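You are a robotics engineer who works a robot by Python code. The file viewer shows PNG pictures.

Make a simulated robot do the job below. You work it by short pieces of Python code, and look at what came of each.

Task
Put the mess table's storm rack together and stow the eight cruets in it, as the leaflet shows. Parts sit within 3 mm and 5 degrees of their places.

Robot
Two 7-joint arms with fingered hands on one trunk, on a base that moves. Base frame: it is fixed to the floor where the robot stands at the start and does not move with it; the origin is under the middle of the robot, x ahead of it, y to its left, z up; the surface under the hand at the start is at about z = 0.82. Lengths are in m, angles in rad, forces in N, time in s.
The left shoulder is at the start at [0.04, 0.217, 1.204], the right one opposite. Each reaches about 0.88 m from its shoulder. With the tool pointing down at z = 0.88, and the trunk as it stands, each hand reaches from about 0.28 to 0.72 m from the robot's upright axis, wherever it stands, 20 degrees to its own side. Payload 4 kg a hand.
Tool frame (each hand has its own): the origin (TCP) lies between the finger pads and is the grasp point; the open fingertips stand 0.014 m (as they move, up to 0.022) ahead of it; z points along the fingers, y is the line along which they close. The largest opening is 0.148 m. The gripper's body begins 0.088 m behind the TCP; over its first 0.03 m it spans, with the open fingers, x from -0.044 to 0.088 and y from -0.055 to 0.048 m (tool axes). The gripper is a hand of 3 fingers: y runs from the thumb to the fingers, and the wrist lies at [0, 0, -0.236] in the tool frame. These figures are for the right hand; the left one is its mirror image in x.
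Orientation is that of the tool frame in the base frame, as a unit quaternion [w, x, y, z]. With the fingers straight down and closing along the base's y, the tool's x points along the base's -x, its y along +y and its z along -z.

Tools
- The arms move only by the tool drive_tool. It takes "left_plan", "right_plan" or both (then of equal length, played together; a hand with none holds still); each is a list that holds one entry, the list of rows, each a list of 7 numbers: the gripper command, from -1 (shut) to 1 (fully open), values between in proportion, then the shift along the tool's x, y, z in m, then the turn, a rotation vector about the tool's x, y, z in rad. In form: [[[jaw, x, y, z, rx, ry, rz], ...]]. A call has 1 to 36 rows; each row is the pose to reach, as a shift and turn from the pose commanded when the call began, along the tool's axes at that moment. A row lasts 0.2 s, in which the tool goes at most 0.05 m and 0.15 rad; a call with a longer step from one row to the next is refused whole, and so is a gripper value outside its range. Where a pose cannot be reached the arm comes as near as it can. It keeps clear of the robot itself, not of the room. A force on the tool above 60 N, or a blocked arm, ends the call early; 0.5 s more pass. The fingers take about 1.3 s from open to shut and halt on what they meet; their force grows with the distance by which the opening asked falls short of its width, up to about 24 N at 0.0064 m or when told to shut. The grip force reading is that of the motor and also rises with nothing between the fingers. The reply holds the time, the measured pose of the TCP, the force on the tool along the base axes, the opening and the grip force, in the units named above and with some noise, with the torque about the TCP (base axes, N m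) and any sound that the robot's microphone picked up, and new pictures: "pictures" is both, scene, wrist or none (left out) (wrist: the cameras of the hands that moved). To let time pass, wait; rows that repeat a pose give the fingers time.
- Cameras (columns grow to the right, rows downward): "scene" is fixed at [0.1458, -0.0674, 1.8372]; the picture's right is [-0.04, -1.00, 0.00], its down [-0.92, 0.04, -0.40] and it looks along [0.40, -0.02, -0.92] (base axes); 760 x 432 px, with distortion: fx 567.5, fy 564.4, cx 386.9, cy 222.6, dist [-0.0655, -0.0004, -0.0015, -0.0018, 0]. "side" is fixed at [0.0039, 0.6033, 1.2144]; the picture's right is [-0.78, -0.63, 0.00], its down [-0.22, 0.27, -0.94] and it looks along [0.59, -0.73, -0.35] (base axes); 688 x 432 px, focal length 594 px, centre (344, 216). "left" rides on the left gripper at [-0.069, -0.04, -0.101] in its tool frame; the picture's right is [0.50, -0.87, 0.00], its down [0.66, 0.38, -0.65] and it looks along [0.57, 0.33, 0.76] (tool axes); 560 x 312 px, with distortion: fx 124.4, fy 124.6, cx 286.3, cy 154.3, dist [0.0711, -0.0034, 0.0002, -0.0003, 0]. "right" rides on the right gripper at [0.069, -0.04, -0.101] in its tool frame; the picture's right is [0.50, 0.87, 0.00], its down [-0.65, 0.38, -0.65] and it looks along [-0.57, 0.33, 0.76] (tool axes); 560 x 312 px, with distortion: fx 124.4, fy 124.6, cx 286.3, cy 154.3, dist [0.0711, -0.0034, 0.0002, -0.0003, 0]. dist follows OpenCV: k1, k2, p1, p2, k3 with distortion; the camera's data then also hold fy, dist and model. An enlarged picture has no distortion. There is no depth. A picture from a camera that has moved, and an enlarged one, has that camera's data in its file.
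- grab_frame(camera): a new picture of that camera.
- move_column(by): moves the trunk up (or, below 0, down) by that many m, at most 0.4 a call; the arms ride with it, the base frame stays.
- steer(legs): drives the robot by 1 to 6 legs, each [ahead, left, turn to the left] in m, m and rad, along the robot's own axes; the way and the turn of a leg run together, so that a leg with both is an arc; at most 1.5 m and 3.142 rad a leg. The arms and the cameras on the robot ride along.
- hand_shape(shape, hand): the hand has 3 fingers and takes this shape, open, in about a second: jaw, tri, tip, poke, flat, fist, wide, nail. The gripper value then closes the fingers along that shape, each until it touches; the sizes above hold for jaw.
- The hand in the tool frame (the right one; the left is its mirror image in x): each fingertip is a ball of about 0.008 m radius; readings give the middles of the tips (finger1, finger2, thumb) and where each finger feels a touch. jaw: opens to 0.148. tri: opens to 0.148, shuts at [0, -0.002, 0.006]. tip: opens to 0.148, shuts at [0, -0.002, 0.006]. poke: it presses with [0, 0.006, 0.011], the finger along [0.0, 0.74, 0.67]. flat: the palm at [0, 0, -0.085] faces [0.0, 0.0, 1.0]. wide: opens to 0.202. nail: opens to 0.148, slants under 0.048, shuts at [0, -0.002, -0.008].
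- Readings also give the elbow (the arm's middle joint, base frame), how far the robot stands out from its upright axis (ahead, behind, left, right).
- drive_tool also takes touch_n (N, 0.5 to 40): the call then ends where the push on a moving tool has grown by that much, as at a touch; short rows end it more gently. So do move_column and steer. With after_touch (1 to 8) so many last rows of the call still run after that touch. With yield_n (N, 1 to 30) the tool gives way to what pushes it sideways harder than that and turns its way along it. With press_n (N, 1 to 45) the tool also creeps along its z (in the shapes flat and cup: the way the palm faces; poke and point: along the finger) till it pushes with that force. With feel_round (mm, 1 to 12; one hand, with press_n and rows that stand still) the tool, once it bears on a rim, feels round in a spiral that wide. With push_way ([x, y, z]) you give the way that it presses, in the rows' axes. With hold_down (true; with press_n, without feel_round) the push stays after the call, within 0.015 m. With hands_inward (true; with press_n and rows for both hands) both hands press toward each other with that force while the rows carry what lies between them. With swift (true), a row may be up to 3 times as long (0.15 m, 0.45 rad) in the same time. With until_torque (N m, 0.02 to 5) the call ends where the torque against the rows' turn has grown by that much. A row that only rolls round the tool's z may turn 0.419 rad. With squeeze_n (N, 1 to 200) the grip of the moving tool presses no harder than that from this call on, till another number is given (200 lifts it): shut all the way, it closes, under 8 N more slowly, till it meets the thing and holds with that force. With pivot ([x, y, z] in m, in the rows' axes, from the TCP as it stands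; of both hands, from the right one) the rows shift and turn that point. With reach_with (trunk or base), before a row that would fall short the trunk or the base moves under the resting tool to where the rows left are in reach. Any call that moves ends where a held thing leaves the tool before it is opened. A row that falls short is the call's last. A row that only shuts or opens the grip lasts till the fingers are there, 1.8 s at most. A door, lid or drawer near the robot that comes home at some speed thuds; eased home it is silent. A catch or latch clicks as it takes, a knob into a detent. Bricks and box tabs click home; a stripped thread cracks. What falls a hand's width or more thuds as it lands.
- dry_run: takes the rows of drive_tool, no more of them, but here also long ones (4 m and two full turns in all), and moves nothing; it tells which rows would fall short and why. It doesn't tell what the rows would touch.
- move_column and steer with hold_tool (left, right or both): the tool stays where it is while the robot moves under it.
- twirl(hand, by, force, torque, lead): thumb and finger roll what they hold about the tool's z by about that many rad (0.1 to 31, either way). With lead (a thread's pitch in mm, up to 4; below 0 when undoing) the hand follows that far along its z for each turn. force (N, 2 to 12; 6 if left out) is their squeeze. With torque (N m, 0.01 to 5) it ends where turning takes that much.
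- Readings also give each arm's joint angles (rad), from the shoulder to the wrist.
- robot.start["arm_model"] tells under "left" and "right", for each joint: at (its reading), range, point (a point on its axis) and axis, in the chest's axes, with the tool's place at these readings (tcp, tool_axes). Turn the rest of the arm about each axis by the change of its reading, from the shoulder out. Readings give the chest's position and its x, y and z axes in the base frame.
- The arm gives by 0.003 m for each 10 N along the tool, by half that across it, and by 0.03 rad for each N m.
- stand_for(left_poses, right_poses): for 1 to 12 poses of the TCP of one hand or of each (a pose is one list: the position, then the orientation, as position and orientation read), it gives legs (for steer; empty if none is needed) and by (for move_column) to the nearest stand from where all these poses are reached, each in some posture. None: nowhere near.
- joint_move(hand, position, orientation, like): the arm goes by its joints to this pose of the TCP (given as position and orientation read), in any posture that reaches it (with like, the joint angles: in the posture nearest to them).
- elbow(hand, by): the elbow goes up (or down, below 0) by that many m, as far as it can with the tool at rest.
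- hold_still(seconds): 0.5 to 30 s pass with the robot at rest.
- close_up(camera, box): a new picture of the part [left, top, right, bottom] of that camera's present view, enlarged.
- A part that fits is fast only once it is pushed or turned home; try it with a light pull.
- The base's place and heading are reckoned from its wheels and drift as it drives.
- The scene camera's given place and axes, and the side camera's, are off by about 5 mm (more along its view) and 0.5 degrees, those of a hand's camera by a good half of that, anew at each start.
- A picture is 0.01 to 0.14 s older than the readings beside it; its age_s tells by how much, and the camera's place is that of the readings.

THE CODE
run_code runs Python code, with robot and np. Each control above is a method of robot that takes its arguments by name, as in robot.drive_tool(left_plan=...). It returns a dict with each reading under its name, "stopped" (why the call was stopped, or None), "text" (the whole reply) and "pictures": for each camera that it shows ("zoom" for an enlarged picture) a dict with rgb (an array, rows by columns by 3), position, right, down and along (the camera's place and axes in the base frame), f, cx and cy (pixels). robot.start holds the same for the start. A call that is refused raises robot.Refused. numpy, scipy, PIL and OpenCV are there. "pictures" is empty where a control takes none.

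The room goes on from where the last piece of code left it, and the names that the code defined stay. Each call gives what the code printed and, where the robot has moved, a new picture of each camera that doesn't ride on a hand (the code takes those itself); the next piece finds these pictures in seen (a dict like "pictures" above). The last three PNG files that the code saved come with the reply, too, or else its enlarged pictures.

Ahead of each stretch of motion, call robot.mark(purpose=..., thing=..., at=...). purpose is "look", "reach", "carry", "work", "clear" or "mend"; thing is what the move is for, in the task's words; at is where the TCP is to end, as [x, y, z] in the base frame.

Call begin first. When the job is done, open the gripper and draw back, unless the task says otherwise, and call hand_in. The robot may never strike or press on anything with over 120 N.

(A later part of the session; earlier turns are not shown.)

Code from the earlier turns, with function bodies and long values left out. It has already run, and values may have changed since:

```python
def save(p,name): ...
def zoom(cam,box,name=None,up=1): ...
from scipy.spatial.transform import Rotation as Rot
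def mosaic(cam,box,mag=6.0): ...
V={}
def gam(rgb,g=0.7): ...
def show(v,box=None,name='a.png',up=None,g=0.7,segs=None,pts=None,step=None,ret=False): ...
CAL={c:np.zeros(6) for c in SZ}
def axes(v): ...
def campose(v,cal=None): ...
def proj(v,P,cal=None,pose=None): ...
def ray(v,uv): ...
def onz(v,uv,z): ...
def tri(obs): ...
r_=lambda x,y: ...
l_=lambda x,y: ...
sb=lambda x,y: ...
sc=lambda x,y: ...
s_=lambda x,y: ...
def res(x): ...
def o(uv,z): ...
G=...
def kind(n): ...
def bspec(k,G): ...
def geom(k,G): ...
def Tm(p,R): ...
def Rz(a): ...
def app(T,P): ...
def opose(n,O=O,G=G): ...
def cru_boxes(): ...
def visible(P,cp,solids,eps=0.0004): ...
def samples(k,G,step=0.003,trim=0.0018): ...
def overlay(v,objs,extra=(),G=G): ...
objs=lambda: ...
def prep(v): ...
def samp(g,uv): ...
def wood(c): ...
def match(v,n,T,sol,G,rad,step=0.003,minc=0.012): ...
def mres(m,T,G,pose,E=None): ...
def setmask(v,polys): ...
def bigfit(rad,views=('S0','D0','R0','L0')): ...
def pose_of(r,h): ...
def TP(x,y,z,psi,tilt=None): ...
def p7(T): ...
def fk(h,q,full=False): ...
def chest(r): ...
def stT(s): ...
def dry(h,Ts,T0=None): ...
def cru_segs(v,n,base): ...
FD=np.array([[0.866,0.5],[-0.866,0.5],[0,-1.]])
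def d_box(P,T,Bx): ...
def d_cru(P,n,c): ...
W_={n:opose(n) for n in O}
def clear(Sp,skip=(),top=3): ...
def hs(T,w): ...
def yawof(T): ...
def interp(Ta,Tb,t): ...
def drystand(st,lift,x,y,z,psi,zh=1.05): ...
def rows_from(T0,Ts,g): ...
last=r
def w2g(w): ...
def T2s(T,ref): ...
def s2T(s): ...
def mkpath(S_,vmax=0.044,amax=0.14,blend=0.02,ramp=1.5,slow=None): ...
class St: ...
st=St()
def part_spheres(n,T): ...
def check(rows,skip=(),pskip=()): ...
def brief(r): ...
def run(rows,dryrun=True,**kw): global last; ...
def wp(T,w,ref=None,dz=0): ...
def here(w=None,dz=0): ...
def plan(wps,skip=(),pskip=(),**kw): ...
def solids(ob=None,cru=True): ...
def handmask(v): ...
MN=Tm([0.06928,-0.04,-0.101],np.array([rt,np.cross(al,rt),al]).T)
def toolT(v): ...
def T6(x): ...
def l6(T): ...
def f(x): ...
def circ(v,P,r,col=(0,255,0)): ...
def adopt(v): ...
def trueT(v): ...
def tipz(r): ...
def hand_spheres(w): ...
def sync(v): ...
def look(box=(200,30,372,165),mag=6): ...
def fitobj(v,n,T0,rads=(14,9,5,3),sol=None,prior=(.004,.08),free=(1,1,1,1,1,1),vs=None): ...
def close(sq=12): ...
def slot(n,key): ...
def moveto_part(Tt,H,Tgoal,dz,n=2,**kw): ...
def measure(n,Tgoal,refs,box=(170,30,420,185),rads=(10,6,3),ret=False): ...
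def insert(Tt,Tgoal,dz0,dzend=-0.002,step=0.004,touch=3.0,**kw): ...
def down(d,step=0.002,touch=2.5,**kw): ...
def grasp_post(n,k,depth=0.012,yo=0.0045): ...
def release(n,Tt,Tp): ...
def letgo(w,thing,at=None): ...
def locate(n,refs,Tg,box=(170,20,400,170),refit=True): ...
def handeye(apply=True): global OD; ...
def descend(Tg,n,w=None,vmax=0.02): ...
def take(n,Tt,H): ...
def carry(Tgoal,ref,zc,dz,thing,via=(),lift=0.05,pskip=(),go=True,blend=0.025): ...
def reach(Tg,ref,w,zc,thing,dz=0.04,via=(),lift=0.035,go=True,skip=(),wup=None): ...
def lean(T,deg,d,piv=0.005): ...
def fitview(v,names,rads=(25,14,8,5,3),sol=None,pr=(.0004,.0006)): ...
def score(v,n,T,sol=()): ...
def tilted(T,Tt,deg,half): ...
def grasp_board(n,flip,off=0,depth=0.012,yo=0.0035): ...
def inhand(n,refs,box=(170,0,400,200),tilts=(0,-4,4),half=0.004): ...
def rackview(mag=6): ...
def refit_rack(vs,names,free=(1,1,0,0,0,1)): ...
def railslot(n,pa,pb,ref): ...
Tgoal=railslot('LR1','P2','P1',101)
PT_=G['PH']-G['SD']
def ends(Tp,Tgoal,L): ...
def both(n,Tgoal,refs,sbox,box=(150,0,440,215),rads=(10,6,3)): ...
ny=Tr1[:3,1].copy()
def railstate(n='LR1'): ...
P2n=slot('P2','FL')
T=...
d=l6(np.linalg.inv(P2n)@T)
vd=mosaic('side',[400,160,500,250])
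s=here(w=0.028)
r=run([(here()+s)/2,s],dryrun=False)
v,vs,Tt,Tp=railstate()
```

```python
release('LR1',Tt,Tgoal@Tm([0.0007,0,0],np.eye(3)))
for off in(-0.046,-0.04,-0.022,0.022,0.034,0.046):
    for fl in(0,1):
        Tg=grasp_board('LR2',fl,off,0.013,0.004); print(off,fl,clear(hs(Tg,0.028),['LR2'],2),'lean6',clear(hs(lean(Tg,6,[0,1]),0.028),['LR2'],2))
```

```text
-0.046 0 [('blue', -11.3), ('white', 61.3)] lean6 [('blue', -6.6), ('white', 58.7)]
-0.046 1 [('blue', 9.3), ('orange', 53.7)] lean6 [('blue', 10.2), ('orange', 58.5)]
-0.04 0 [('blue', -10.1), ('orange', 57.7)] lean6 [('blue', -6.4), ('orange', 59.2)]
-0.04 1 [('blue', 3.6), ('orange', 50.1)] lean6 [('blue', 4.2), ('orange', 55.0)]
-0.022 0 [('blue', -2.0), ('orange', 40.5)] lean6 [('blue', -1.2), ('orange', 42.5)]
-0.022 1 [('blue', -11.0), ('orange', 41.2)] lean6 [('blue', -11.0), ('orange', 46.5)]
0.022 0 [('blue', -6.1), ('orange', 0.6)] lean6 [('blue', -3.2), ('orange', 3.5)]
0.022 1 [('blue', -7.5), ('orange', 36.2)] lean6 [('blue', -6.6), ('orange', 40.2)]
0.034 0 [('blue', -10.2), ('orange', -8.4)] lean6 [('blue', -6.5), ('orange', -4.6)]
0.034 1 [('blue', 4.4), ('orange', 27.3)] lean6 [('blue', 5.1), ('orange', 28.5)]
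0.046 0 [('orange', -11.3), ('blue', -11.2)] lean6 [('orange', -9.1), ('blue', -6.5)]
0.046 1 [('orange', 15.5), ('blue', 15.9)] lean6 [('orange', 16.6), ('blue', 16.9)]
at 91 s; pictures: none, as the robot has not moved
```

```python
Tg=grasp_board('LR2',1,0.044,0.013,0.004); print(clear(hs(Tg,0.03),['LR2']))
r=reach(Tg,180,0.030,0.965,'long rail',dz=0.036)
print(r['right_joint angles'])
v,Tt=locate('LR2',['D2','SP'],Tg)
show(v,segs=overlay(v,W_,cru_boxes()),name='a.png',up=0.6)
```

```text
[('blue', 13.8), ('orange', 17.4), ('D2', 56.6)]
14 rows; clearance hand/part [('LR1', 2.3), ('LR2', 14.4), ('blue', 20.0)] []
t 94.2 pos [ 0.6624 -0.0799  0.9005] psi 179.54 err mm [ 2.8 -4.8  1.7] F [0.0, 0.7, 0.0] M [-0.02, 0.02, -0.01] w 0.0288 gf 0.0 | stop: None
    right joints allow a turn about the tool's z of: [4.712, -1.571]
[1.489, 0.796, -1.681, 1.124, -2.049, 1.66, -1.463]
view n 234 med 0.20 dv [-0.7 -0.5  0.  -0.2  0.1 -0.3]
tool vs grasp mm [  1.2   2.7 -38. ] deg [0.31 0.04 0.2 ]
a.png origin 0 0 up 0.6
at 94 s; pictures: scene, side, a.png
```

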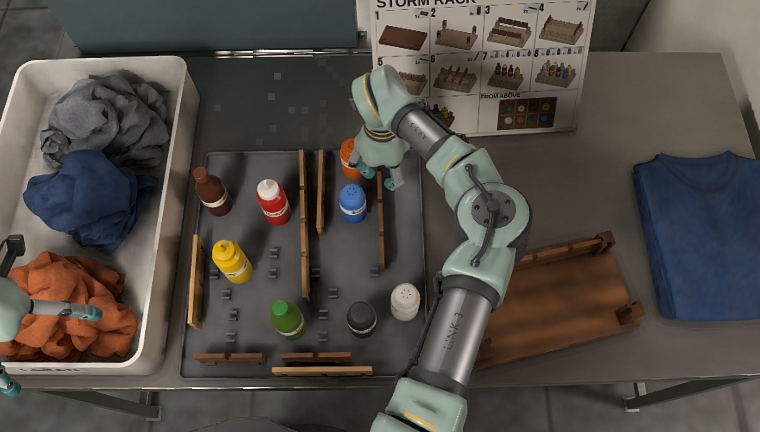

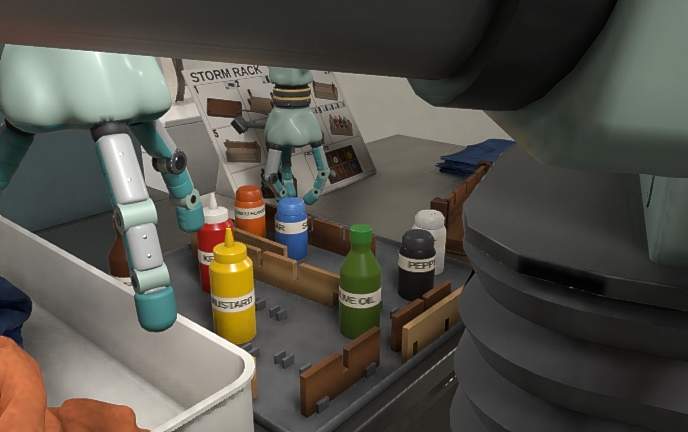

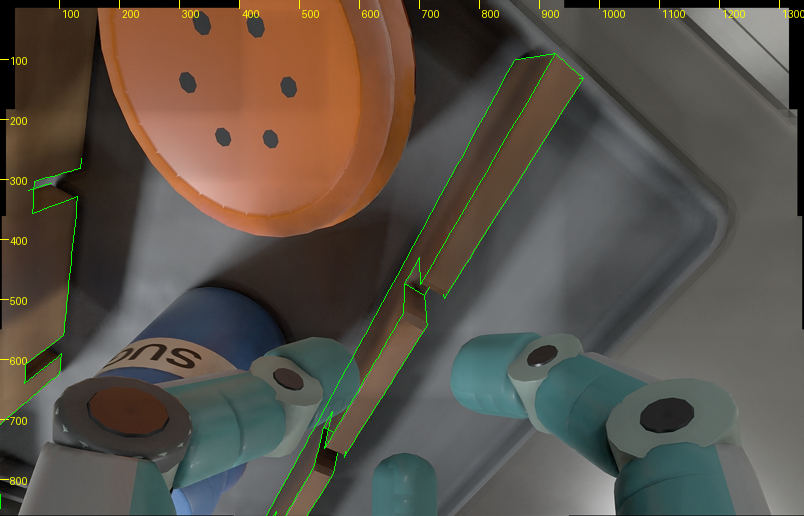

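```python
r=descend(Tg,'LR2')
def close(sq=12,n=1):
    s=here(); s[6]=0.0; r=run([s]*n,dryrun=False,squeeze_n=sq); st.minw=r['right_grip_width']; print(r['right_fingertips']); return r
r=close(13,2)
v,Tt,Tp,H_=inhand('LR2',['D2','SP'])
show(v,segs=overlay(v,{'LR2':Tp}),name='a.png',up=0.8)
```

```text
4 rows; clearance hand/part [('blue', 13.8), ('orange', 17.4), ('D2', 56.6)] []
t 95.4 pos [ 0.6622 -0.0758  0.8633] psi 179.43 err mm [ 2.6 -0.7  0.5] F [0.6, 0.4, 0.2] M [0.03, 0.01, -0.02] w 0.0288 gf 0.0 | stop: None
    right joints allow a turn about the tool's z of: [4.712, -1.571]
t 97.2 pos [ 0.6626 -0.0762  0.8631] psi 179.43 err mm [ 3.  -1.1  0.3] F [-0.2, 0.7, 0.0] M [0.02, 0.02, -0.02] w 0.0074 gf 12.3 | stop: None
    right_mean force: [-0.08, 0.01, 0.11] / right_touch: [-, [-0.002, 0.0021, 0.0049], [0.0003, -0.0085, 0.0061]] / right joints allow a turn about the tool's z of: [4.712, -1.571]
[[0.0069, 0.0061, 0.0042], [-0.0055, 0.0046, 0.0045], [-0.0003, -0.0128, 0.0062]]
view n 18 med 0.19 dv [-0.1 -0.4 -0.2 -0.2 -0.1  0.2]
LR2 n 224 med 0.32 d(mm,deg) [0.26 1.48 0.76] [-4.49 -0.04 -0.58] sd [0.1 0.  0.2 1.6 1.8 0.4]
LR2 n 224 med 0.32 d(mm,deg) [ 0.24 -0.66  0.51] [-0.49 -0.05 -0.58] sd [0.1 0.  0.2 1.6 1.8 0.4]
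LR2 n 89 med 0.36 d(mm,deg) [0.17 1.02 6.07] [-0.24 -0.58 -0.38] sd [0.1 0.1 0.2 2.3 2.  1. ]
[184, 184, 54]
origin in hand [-0.0444 -0.0023  0.0388] moved mm [ 0.3 -0.9  0.8] deg [-4.49 -0.04 -0.58]
tips in part frame [[0.0514, -0.0107, 0.0338], [0.039, -0.0092, 0.0336], [0.0441, 0.0083, 0.0332]]
a.png origin 0 0 up 0.8
at 97 s; pictures: scene, side, a.png
```

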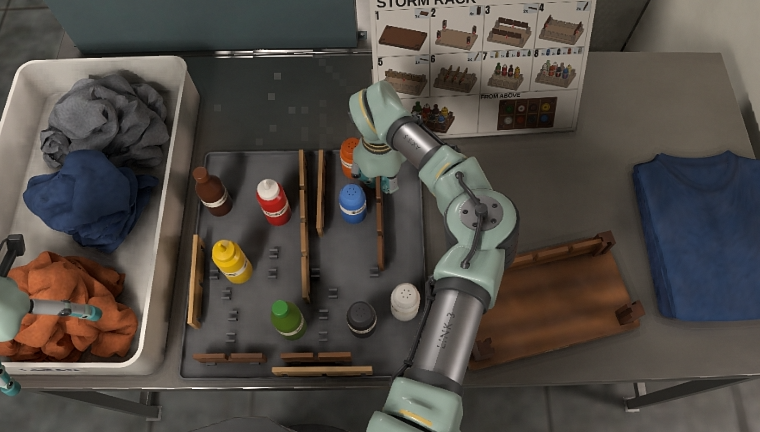

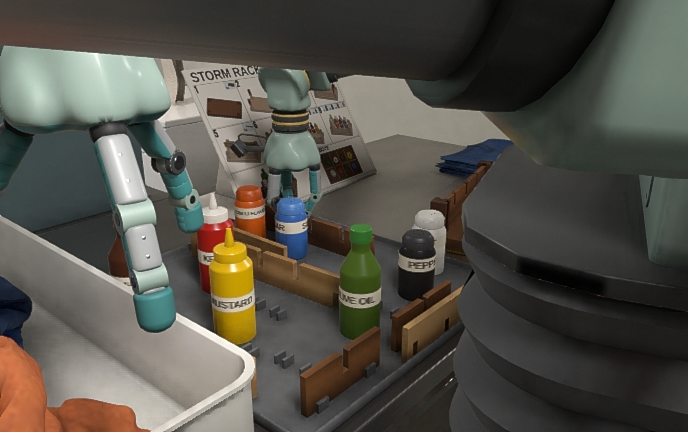

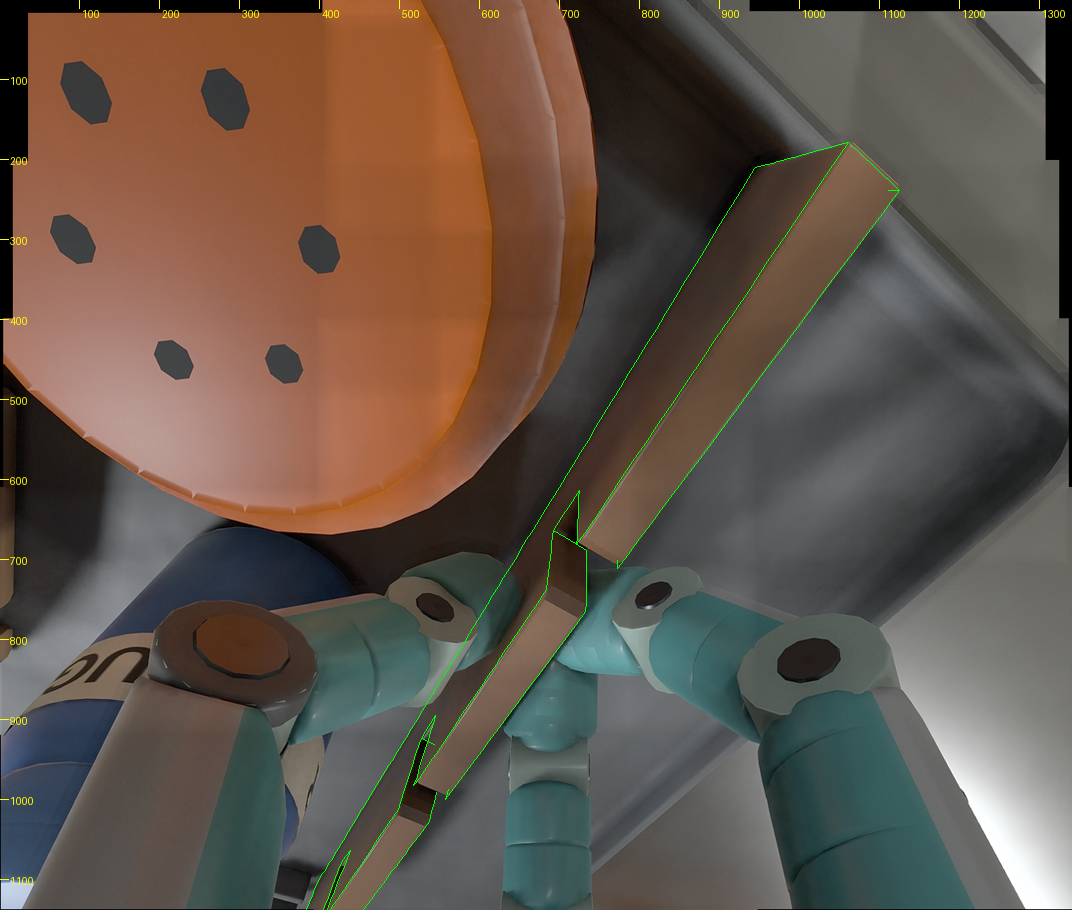

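```python
take('LR2',Tt,H_)
Tgoal=railslot('LR2','P4','P3',-79)
robot.mark(purpose='carry',thing='long rail',at=(Tgoal@np.linalg.inv(H_))[:3,3].tolist())
r=run([here(dz=0.004),here(dz=0.012),here(dz=0.018)])
def reseat(n,refs,box=(170,0,400,200),pitches=(0,)):
    v=look(box); H0=st.held[1]; fitview(v,refs,rads=(8,5,3),sol=solids({**W_,n:toolT(v)@H0})); Tt=trueT(v); sol=solids(); c=[]
    for a in pitches:
        Rp=Tm([0,0,0.005],np.eye(3))@Tm([0,0,0],Rot.from_euler('y',a,degrees=True).as_matrix())@Tm([0,0,-0.005],np.eye(3))
        c.append(fitobj(v,n,Tt@Rp@H0,rads=(18,10,5,3),sol=sol,prior=(.003,.05)))
    Tp=c[int(np.argmax([score(v,n,T,sol) for T in c]))]; H=np.linalg.inv(Tt)@Tp; d=l6(np.linalg.inv(H0)@H); print('slip mm',np.round(d[:3]*1000,1),'deg',np.round(np.degrees(d[3:]),2))
    st.held=(n,H); st.cmd=T2s(Tt,st.cmd[3]); return v,Tt,Tp
v,Tt,Tp=reseat('LR2',['D2','SP'],pitches=(0,3,-3)); print(last['right_fingertips'])
show(v,segs=overlay(v,{'LR2':Tp}),name='a.png',up=0.6)
```

```text
t 98.3 pos [ 0.6633 -0.0769  0.8808] psi 179.43 err mm [ 3.  -2.6 -0.4] F [-0.5, 0.0, -0.5] M [0.0, -0.05, 0.02] w 0.0074 gf 12.9 | stop: None
    right_touch: [-, [-0.002, 0.0021, 0.0053], [-0.0007, -0.0077, 0.0063]] / right joints allow a turn about the tool's z of: [4.712, -1.571]
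view n 49 med 0.23 dv [-0.3 -0.8 -0.2 -0.3  0.   0.3]
LR2 n 233 med 0.25 d(mm,deg) [ 0.09 -0.24 -2.42] [ 0.09 -2.87  0.28] sd [0.  0.  0.1 1.3 1.6 0.4]
LR2 n 233 med 0.25 d(mm,deg) [-0.17 -0.41 -0.1 ] [0.09 0.12 0.49] sd [0.  0.  0.1 1.3 1.6 0.4]
LR2 n 233 med 0.25 d(mm,deg) [ 0.47 -0.06 -4.73] [ 0.09 -5.86  0.06] sd [0.  0.  0.1 1.3 1.6 0.4]
slip mm [ 1.6 -0.2 -2.4] deg [ 0.09 -2.87  0.28]
[[0.0072, 0.0058, 0.0032], [-0.0055, 0.0046, 0.0045], [-0.0003, -0.0128, 0.0062]]
a.png origin 0 0 up 0.6
at 98 s; pictures: scene, side, a.png
```

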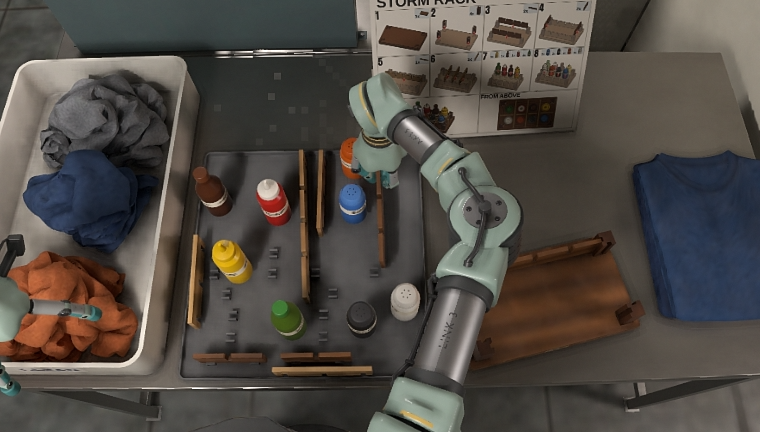

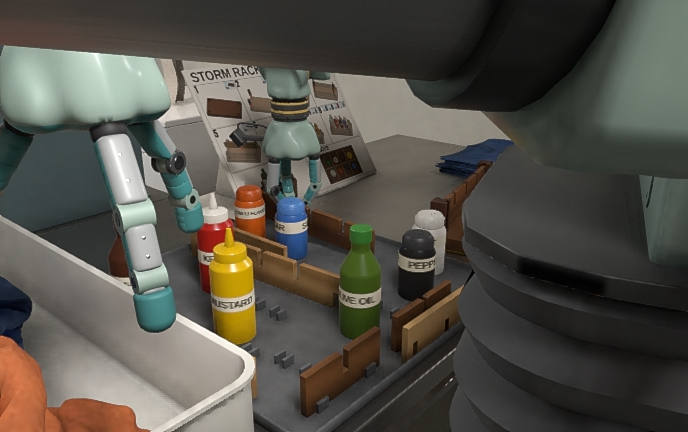

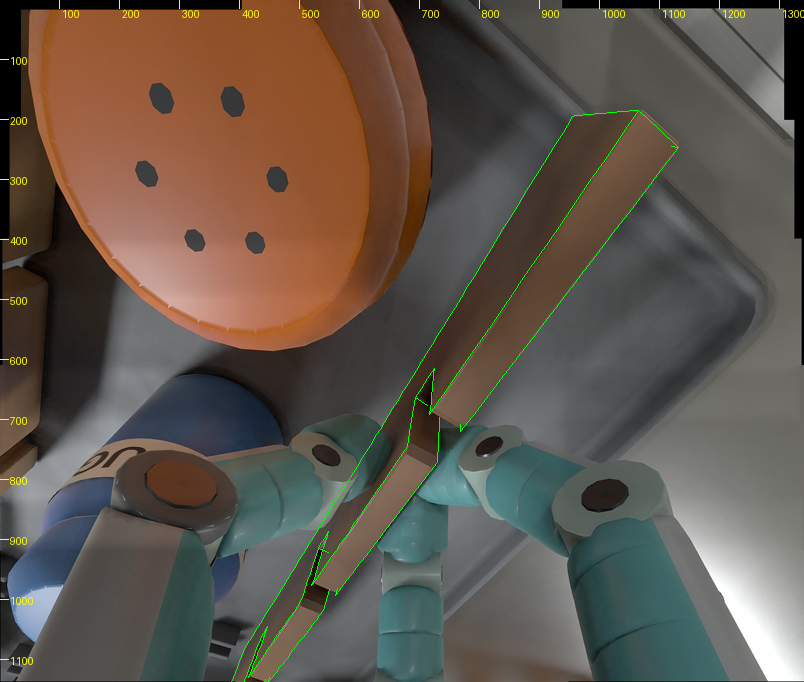

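```python
rows=mkpath([here(),here(dz=0.06)],vmax=0.015); rows[:,6]=0
r=run(rows,squeeze_n=200)
v,Tt,Tp=reseat('LR2',['D2','SP'],pitches=(0,3,-3,6,-6)); print(last['right_fingertips'],app(np.linalg.inv(st.held[1]),last['right_fingertips']))
d=l6(np.linalg.inv(opose('LR2'))@Tp); print(d[:3]*1000,np.degrees(d[3:]))
show(v,segs=overlay(v,{'LR2':Tp}),name='a.png',up=0.6)
```

```text
t 99.9 pos [ 0.6627 -0.077   0.9408] psi 179.54 err mm [ 1.1 -2.1 -0.3] F [-1.1, -0.4, -0.6] M [0.04, -0.02, 0.01] w 0.008 gf 24.0 | stop: None
    right_touch: [-, -, [-0.0002, -0.0082, 0.0046]] / right joints allow a turn about the tool's z of: [4.887, -1.571]
view n 189 med 0.29 dv [ 0.3 -0.3  0.4  0.3  0.3  0.7]
LR2 n 231 med 0.24 d(mm,deg) [ 0.18 -1.07 -0.09] [ 1.96 -0.83  0.83] sd [0.  0.  0.1 1.4 1.4 0.4]
LR2 n 231 med 0.24 d(mm,deg) [ 0.03 -1.23  2.23] [1.99 2.16 0.99] sd [0.  0.  0.1 1.4 1.4 0.4]
LR2 n 231 med 0.24 d(mm,deg) [ 0.45 -0.9  -2.4 ] [ 1.92 -3.83  0.66] sd [0.  0.  0.1 1.4 1.4 0.4]
LR2 n 114 med 0.52 d(mm,deg) [0.46 0.73 3.58] [ 1.45  4.94 -0.33] sd [0.  0.1 0.2 5.2 3.1 1. ]
LR2 n 231 med 0.24 d(mm,deg) [ 0.84 -0.74 -4.7 ] [ 1.88 -6.82  0.5 ] sd [0.  0.  0.1 1.4 1.4 0.4]
slip mm [ 0.6 -0.  -0.1] deg [ 1.96 -0.83  0.83]
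[[0.0059, 0.0058, 0.004], [-0.0042, 0.0062, 0.0049], [-0.0001, -0.0117, 0.0054]] [[ 0.0503 -0.0099  0.0336]
 [ 0.0401 -0.0101  0.0334]
 [ 0.0445  0.0077  0.0333]]
[ 2.8804 -1.3233 75.7642] [-2.4435 -3.9275  0.8662]
a.png origin 0 0 up 0.6
at 100 s; pictures: scene, side, a.png
```

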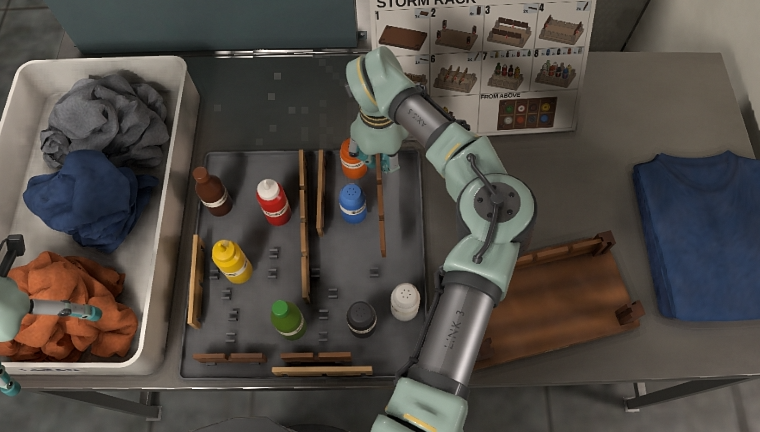

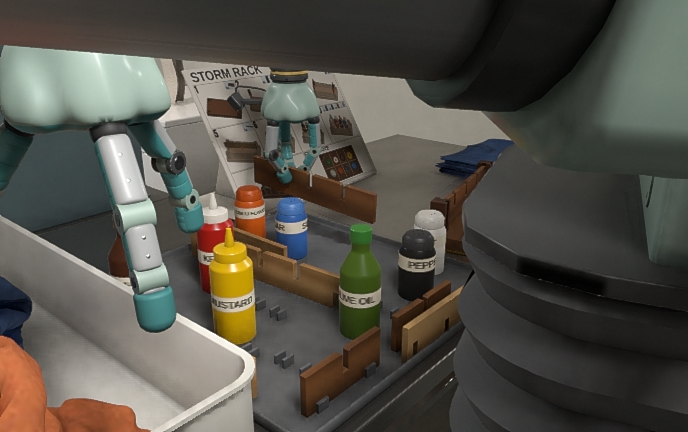

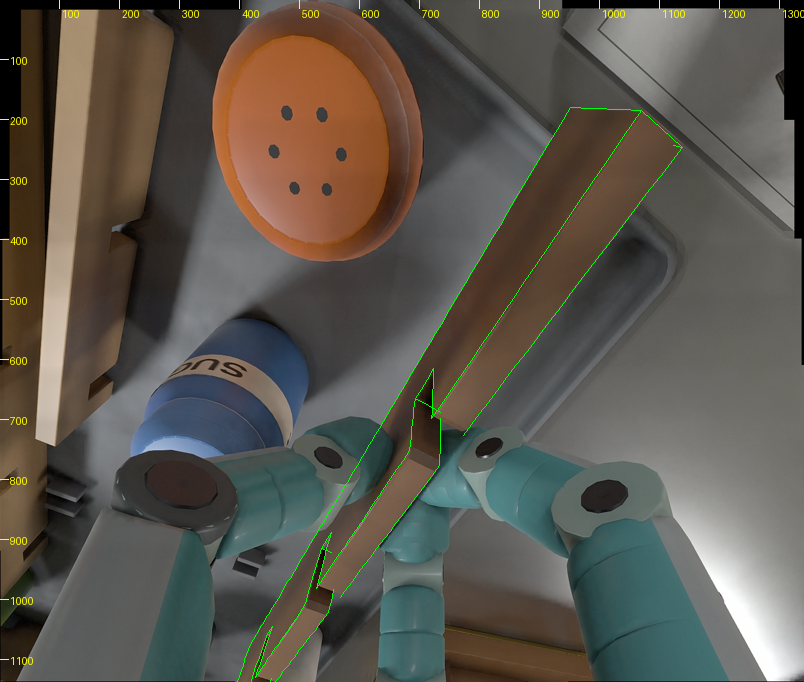

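```python
st.minw=0.008
r=carry(Tgoal,101,0.995,PT_+0.014,'long rail',lift=0.03)
print(r['right_joint angles'],r['right_fingertips'])
v,Tt,Tp=measure('LR2',Tgoal,['B','P2','P1','P3','P4','LR1'],box=(150,0,440,215),rads=(20,12,6,3)); ends(Tp,Tgoal,G['LL'])
show(v,segs=overlay(v,{**W_,'LR2':Tp}),name='a.png',up=0.8)
```

```text
14 rows; clearance hand/part [('blue', 42.9), ('orange', 43.2), ('P3', 65.4)] [('P4', 14.0), ('P3', 14.0), ('orange', 24.4)]
t 103.2 pos [ 0.3571 -0.4158  0.9503] psi 100.07 err mm [ 2.2 -1.9 -0.4] F [0.4, 0.4, -0.1] M [0.01, -0.01, 0.01] w 0.008 gf 23.4 | stop: None
    right_touch: [-, -, [0.0, -0.0082, 0.0051]] / right joints allow a turn about the tool's z of: [4.189, -2.443]
[1.719, 1.974, -1.714, 1.759, -2.154, 1.871, -0.712] [[0.0059, 0.0058, 0.004], [-0.0042, 0.0062, 0.0049], [-0.0001, -0.0117, 0.0054]]
view n 513 med 0.55 dv [-0.2 -1.  -0.7 -0.3  0.2 -0.2]
LR2 n 277 med 0.27 d(mm,deg) [ 0.33 -0.27 -0.38] [ 0.26 -0.61  0.31] sd [0.  0.  0.1 1.3 0.9 0.3]
part vs goal mm [-0.43  0.18 65.44] deg [ 0.26 -0.6   0.29]
   bottom ends vs goal mm [[-0.44, 0.83, 66.79], [-0.43, -0.47, 64.1]]
a.png origin 0 0 up 0.8
at 103 s; pictures: scene, side, a.png
```

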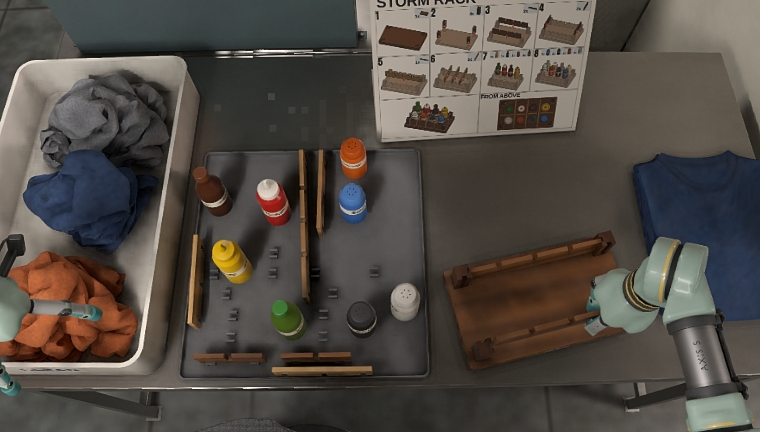

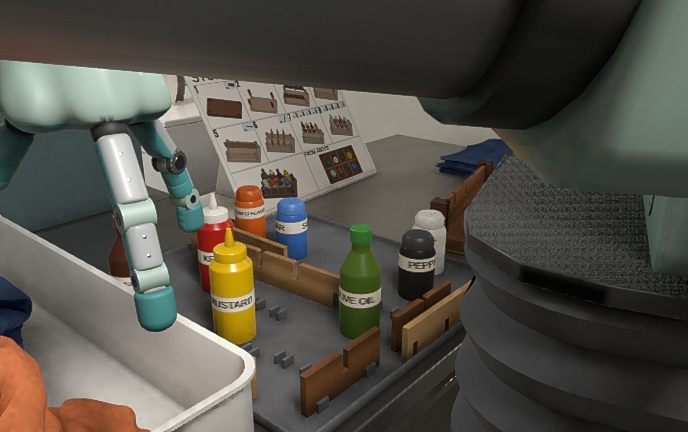

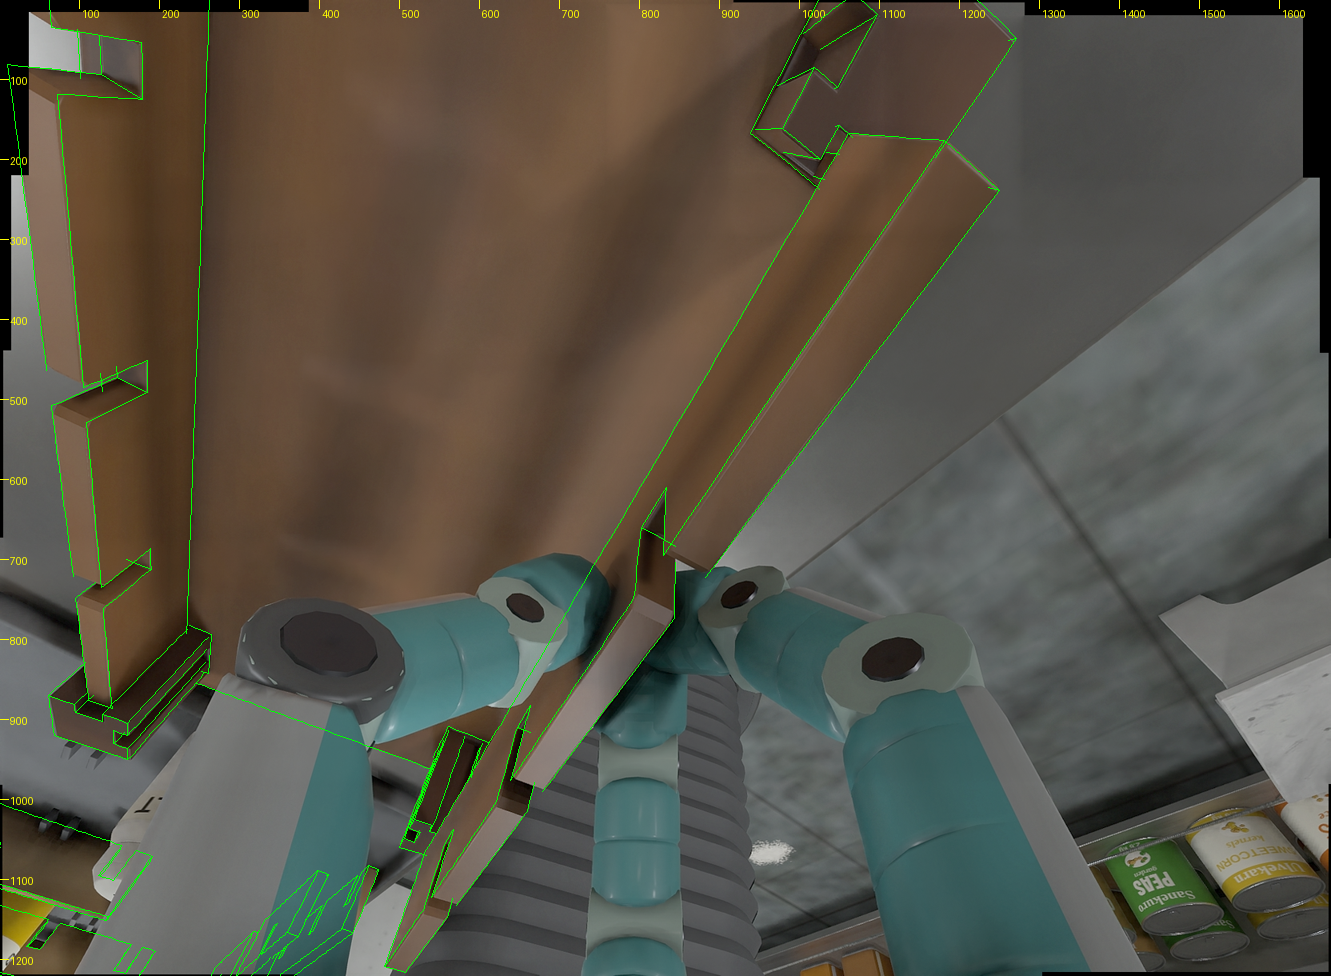

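```python
vs=rackview(); handmask(vs)
W_['LR2']=Tp; refit_rack(vs,['B','P4','P2','P1','LR1']); W_.pop('LR2')
for n in('P4','P2','P1','P3','LR1'): print(n,np.round(l6(np.linalg.inv(W_['B'])@W_[n])[:3]*1000,1))
Tgoal=railslot('LR2','P4','P3',-79)
r=moveto_part(Tt,st.held[1],Tgoal,PT_+0.003)
v,vs,Tt,Tp=both('LR2',Tgoal,['B','P3','P4','LR1'],[460,300,586,372])
show(vs,segs=overlay(vs,{**W_,'LR2':Tp}),name='a.png',up=1.2)
```

```text
B n 125 med 0.40 d(mm,deg) [-0.03 -0.01  0.  ] [0.   0.   0.03] sd [0.1 0.1 0.6]
P4 n 130 med 0.34 d(mm,deg) [0.33 0.3  0.  ] [0.   0.   1.16] sd [0.1 0.1 3.7]
P2 n 118 med 0.19 d(mm,deg) [0.57 0.33 0.  ] [0.  0.  1.4] sd [0.1 0.1 3.9]
P1 n 148 med 0.21 d(mm,deg) [0.43 0.46 0.  ] [ 0.    0.   -0.15] sd [0.1 0.  4.1]
LR1 n 257 med 0.09 d(mm,deg) [-0.36 -0.02  0.  ] [0.   0.   0.05] sd [0.1 0.  0.3]
P4 [-67.6 135.7 -11.7]
P2 [ 67.7 135.4 -11.7]
P1 [  67.6 -136.1  -11.7]
P3 [ -67.6 -136.   -11.7]
LR1 [68.2 -0.   0. ]
t 104.0 pos [ 0.3587 -0.4181  0.9406] psi 99.74 err mm [ 3.7 -4.3  1. ] F [-0.6, 0.4, -1.6] M [-0.04, 0.02, 0.0] w 0.008 gf 23.4 | stop: None
    right_touch: [-, -, [-0.0002, -0.0076, 0.0048]] / right joints allow a turn about the tool's z of: [4.189, -2.269]
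view n 383 med 0.41 dv [-0.5  0.1 -0.8 -0.3  0.5  0.1]
LR2 n 278 med 0.26 d(mm,deg) [-0.    0.01 -0.01] [ 0.01 -0.04 -0.01] sd [0.  0.  0.1 1.3 0.9 0.3]
part vs goal mm [ 1.07  0.61 56.9 ] deg [-0.09 -0.02  0.03]
   bottom ends vs goal mm [[1.07, 0.69, 56.94], [1.07, 0.54, 56.86]]
LR2 n 503 med 0.31 d(mm,deg) [ 0.01 -0.06 -0.15] [-0.03 -0.04  0.02] sd [0.  0.  0.1 1.1 0.8 0.2]
   bottom ends vs goal mm [[1.1, 0.66, 56.89], [1.1, 0.41, 56.62]]
a.png origin 0 0 up 1.2
at 104 s; pictures: scene, side, a.png
```

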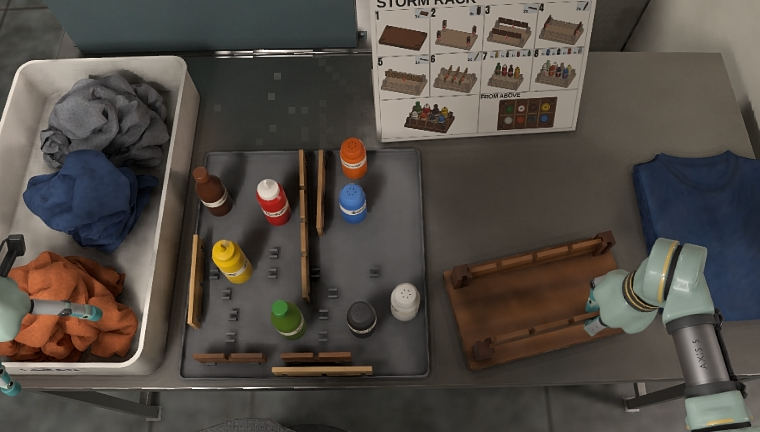

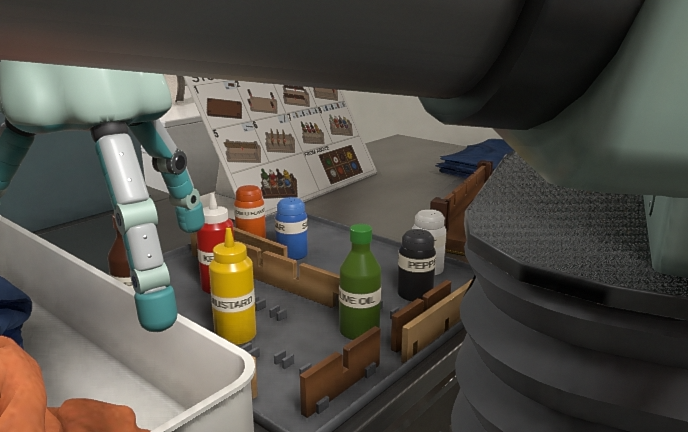

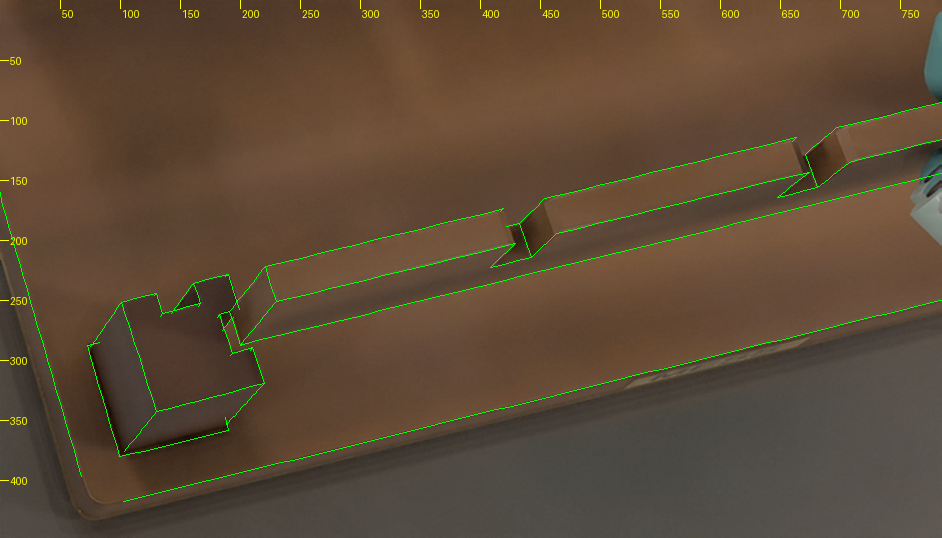

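```python
r=insert(Tt,Tgoal,PT_+0.003,dzend=PT_-0.005,step=0.003,touch=2.0)
v,vs,Tt,Tp=both('LR2',Tgoal,['B','P3','P4','LR1'],[460,300,586,372])
show(vs,box=[50,180,420,440],name='a.png',up=2,g=0.55); show(v,box=[880,0,1350,350],name='b.png',up=1.5,g=0.55)
```

```text
t 105.2 pos [ 0.3567 -0.4192  0.9321] psi 99.58 err mm [ 1.7 -5.4  0.4] F [0.0, 0.2, -0.6] M [-0.06, 0.0, 0.02] w 0.008 gf 24.1 | stop: None
    right_touch: [-, -, [-0.0003, -0.0079, 0.0054]] / right joints allow a turn about the tool's z of: [4.189, -2.443]
view n 349 med 0.46 dv [-0.5 -0.3 -1.  -0.5  0.5 -0. ]
LR2 n 280 med 0.28 d(mm,deg) [-0.01  0.08  0.12] [ 0.05  0.01 -0.05] sd [0.  0.  0.1 1.3 0.9 0.3]
part vs goal mm [ 0.47 -0.17 48.61] deg [ 0.27 -0.08 -0.09]
   bottom ends vs goal mm [[0.47, -0.36, 48.79], [0.47, 0.02, 48.43]]
LR2 n 499 med 0.35 d(mm,deg) [ 0.02 -0.06 -0.11] [-0.04 -0.02  0.01] sd [0.  0.  0.1 1.2 0.9 0.2]
   bottom ends vs goal mm [[0.49, -0.41, 48.72], [0.49, -0.09, 48.28]]
a.png origin 50 180 up 2
b.png origin 880 0 up 1.5
at 105 s; pictures: scene, side, a.png, b.png
```

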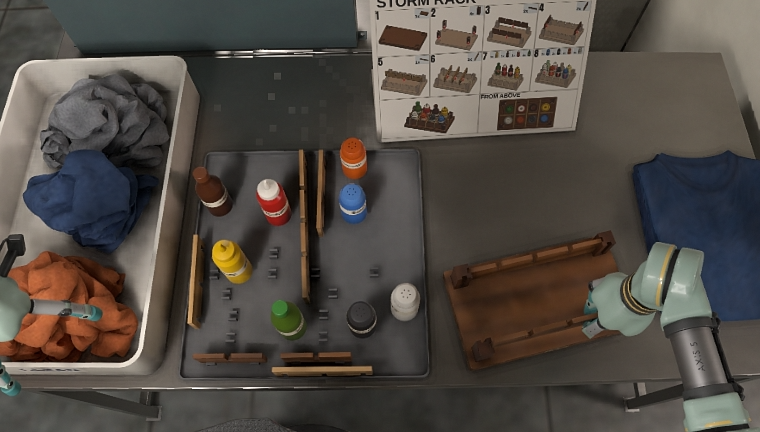

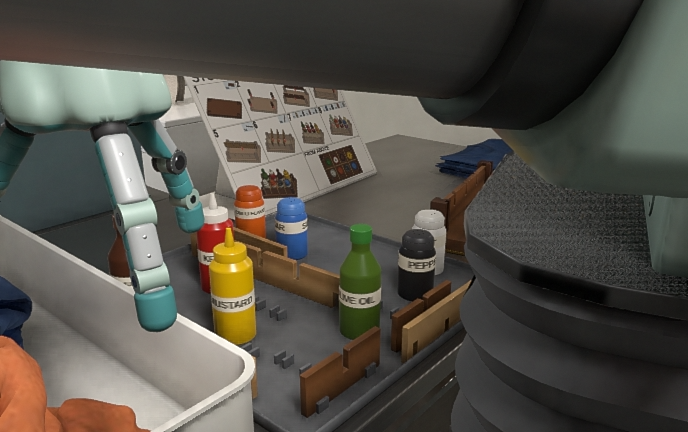

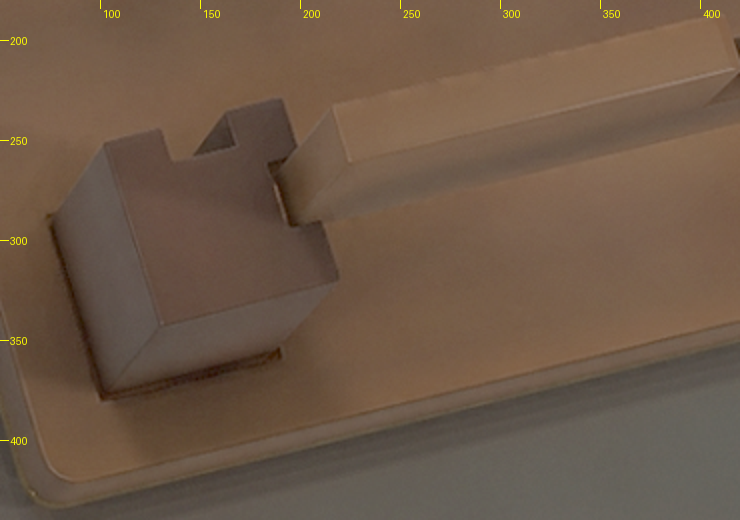

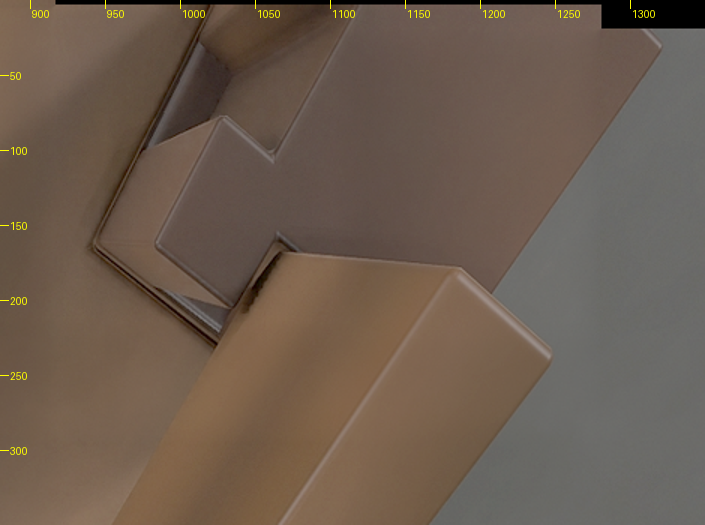

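```python
r=insert(Tt,Tgoal,0.044,dzend=-0.003,step=0.005,touch=3.0)
v,vs,Tt,Tp=both('LR2',Tgoal,['B','P3','P4','LR1'],[460,300,586,372])
show(vs,segs=overlay(vs,{**W_,'LR2':Tp}),name='a.png',up=1.0)
```

```text
STOPPED
t 108.2 pos [ 0.3582 -0.4165  0.8837] psi 99.74 err mm [0. 0. 0.] F [-0.5, 0.0, 0.0] M [-0.06, 0.0, 0.02] w 0.0081 gf 24.1 | stop: stopped in row 11 (right hand): the force on the tool changed by as much as was asked; the commanded pose now lies on the row's line, as far along as the tool got
    right_touch: [-, -, [0.0002, -0.0077, 0.0048]] / right joints allow a turn about the tool's z of: [4.014, -2.443] / stopped in row 11 (right hand): the force on the tool changed by as much as was asked; the commanded pose now lies on the row's line, as far along as the tool got
view n 174 med 0.48 dv [-1.1  0.3 -1.1  0.2  0.5 -1.1]
LR2 n 253 med 0.40 d(mm,deg) [-0.25 -0.14  0.07] [ 0.13  0.2  -0.01] sd [0.1 0.  0.1 1.6 1.7 0.5]
part vs goal mm [-1.1   0.49  0.2 ] deg [ 0.15  0.18 -0.08]
   bottom ends vs goal mm [[-1.1, 0.31, -0.21], [-1.1, 0.68, 0.61]]
LR2 n 436 med 0.40 d(mm,deg) [ 0.04 -0.    0.11] [-0.12 -0.15  0.05] sd [0.1 0.  0.1 1.8 1.4 0.4]
   bottom ends vs goal mm [[-0.99, 0.36, 0.24], [-0.99, 0.49, 0.39]]
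a.png origin 0 0 up 1.0
at 108 s; pictures: scene, side, a.png
```

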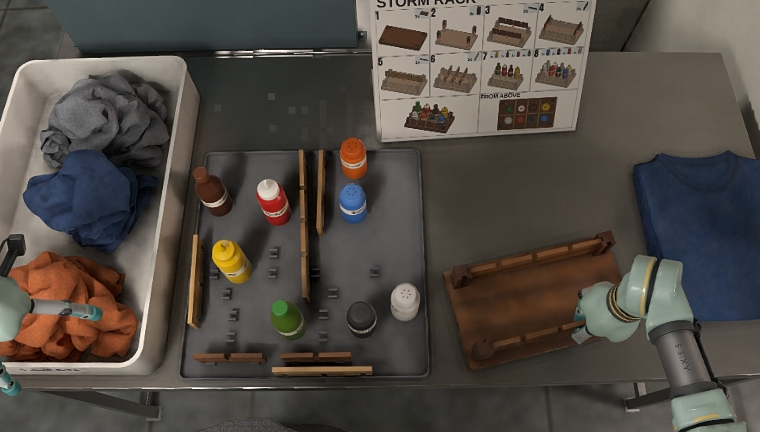

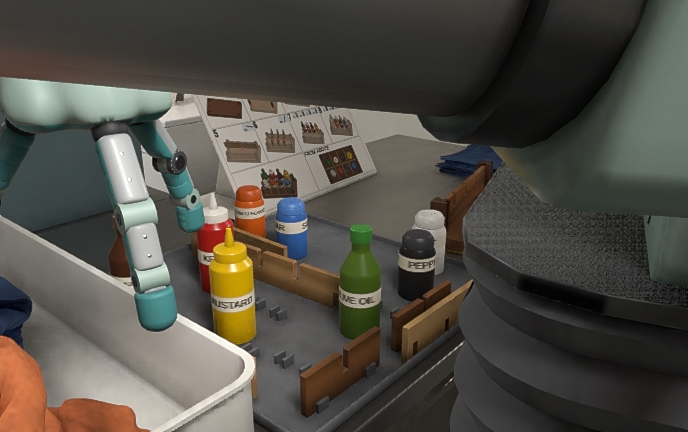

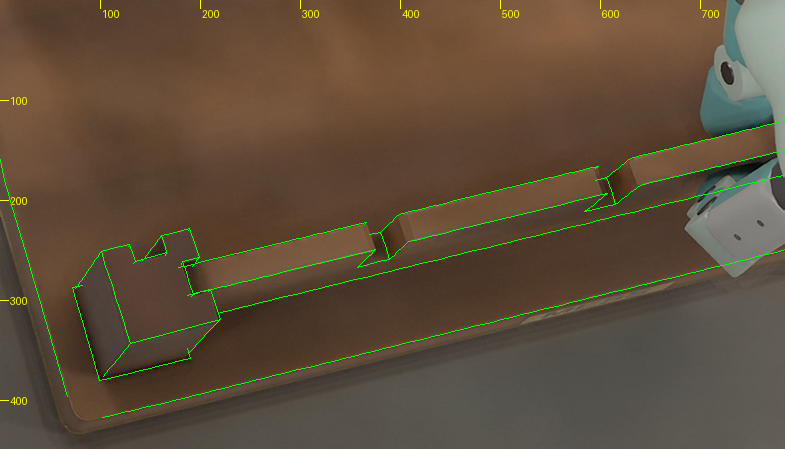

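```python
Tt_keep,Tp_keep=Tt.copy(),Tp.copy()
va=look((170,20,400,170)); vb=look((170,0,400,200))
Mt=MN@T6(CAL['right'])
def joint(v,uv,fi,sd,h):
    dd=FD[fi]; t=np.array([-dd[1],dd[0],0]); d=Mt[:3,:3]@np.array([(uv[0]-v['cx'])/v['f'],(uv[1]-v['cy'])/v['f'],1]); p=Mt[:3,3]
    P=p+d*(sd*h-p@t)/(d@t); return np.round([P[:2]@dd,P[2]],4)
for nm,v_,u,pk in(('r=.0224',va,0.6,[(128,410),(288,379),(667,414),(542,356)]),('r=.0128/.009',vb,0.8,[(241,645),(435,607),(808,660),(654,596)]),('r=.0135',vb,1,[None,(350+201/1.1,450+335/1.1),(350+751/1.1,450+398/1.1),(350+537/1.1,450+300/1.1)]),('r=.019',vb,1,[None,(350+141/.9,450+263/.9),None,(350+473/.9,450+232/.9)])):
    print(nm,[None if p is None else joint(v_,np.array(p)/u,*a).tolist() for p,a in zip(pk,[(2,1,.00946),(2,1,.00844),(0,-1,.00865),(0,-1,.00786)])])
# rim and clips near the divider
print('rim',[np.round(onz(V['S0'],sb(x,y),z)[:2],4).tolist() for x,y,z in[(900,727,0.826),(900,735,0.833),(900,742,0.833)]])
show(V['D0'],box=[1750,850,2450,1500],name='a.png',up=1.4,segs=overlay(V['D0'],{'D1':W_['D1'],'E2':W_['E2']}),g=0.55)
show(V['R1'],box=[1050,0,1500,620],name='b.png',up=1.6,g=0.55)
```

```text
r=.0224 [[0.0534, -0.0397], [0.0335, -0.0123], [0.0518, -0.0388], [0.0393, -0.0068]]
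r=.0128/.009 [[0.0463, -0.0381], [0.0248, -0.0116], [0.0428, -0.0381], [0.0268, -0.0091]]
r=.0135 [None, [0.0263, -0.0118], [0.0452, -0.0375], [0.0302, -0.0062]]
r=.019 [None, [0.03, -0.0117], None, [0.0354, -0.0068]]
rim [[0.2976, 0.0321], [0.2943, 0.0314], [0.2923, 0.0314]]
a.png origin 1750 850 up 1.4
b.png origin 1050 0 up 1.6
at 108 s; pictures: a.png, b.png
```

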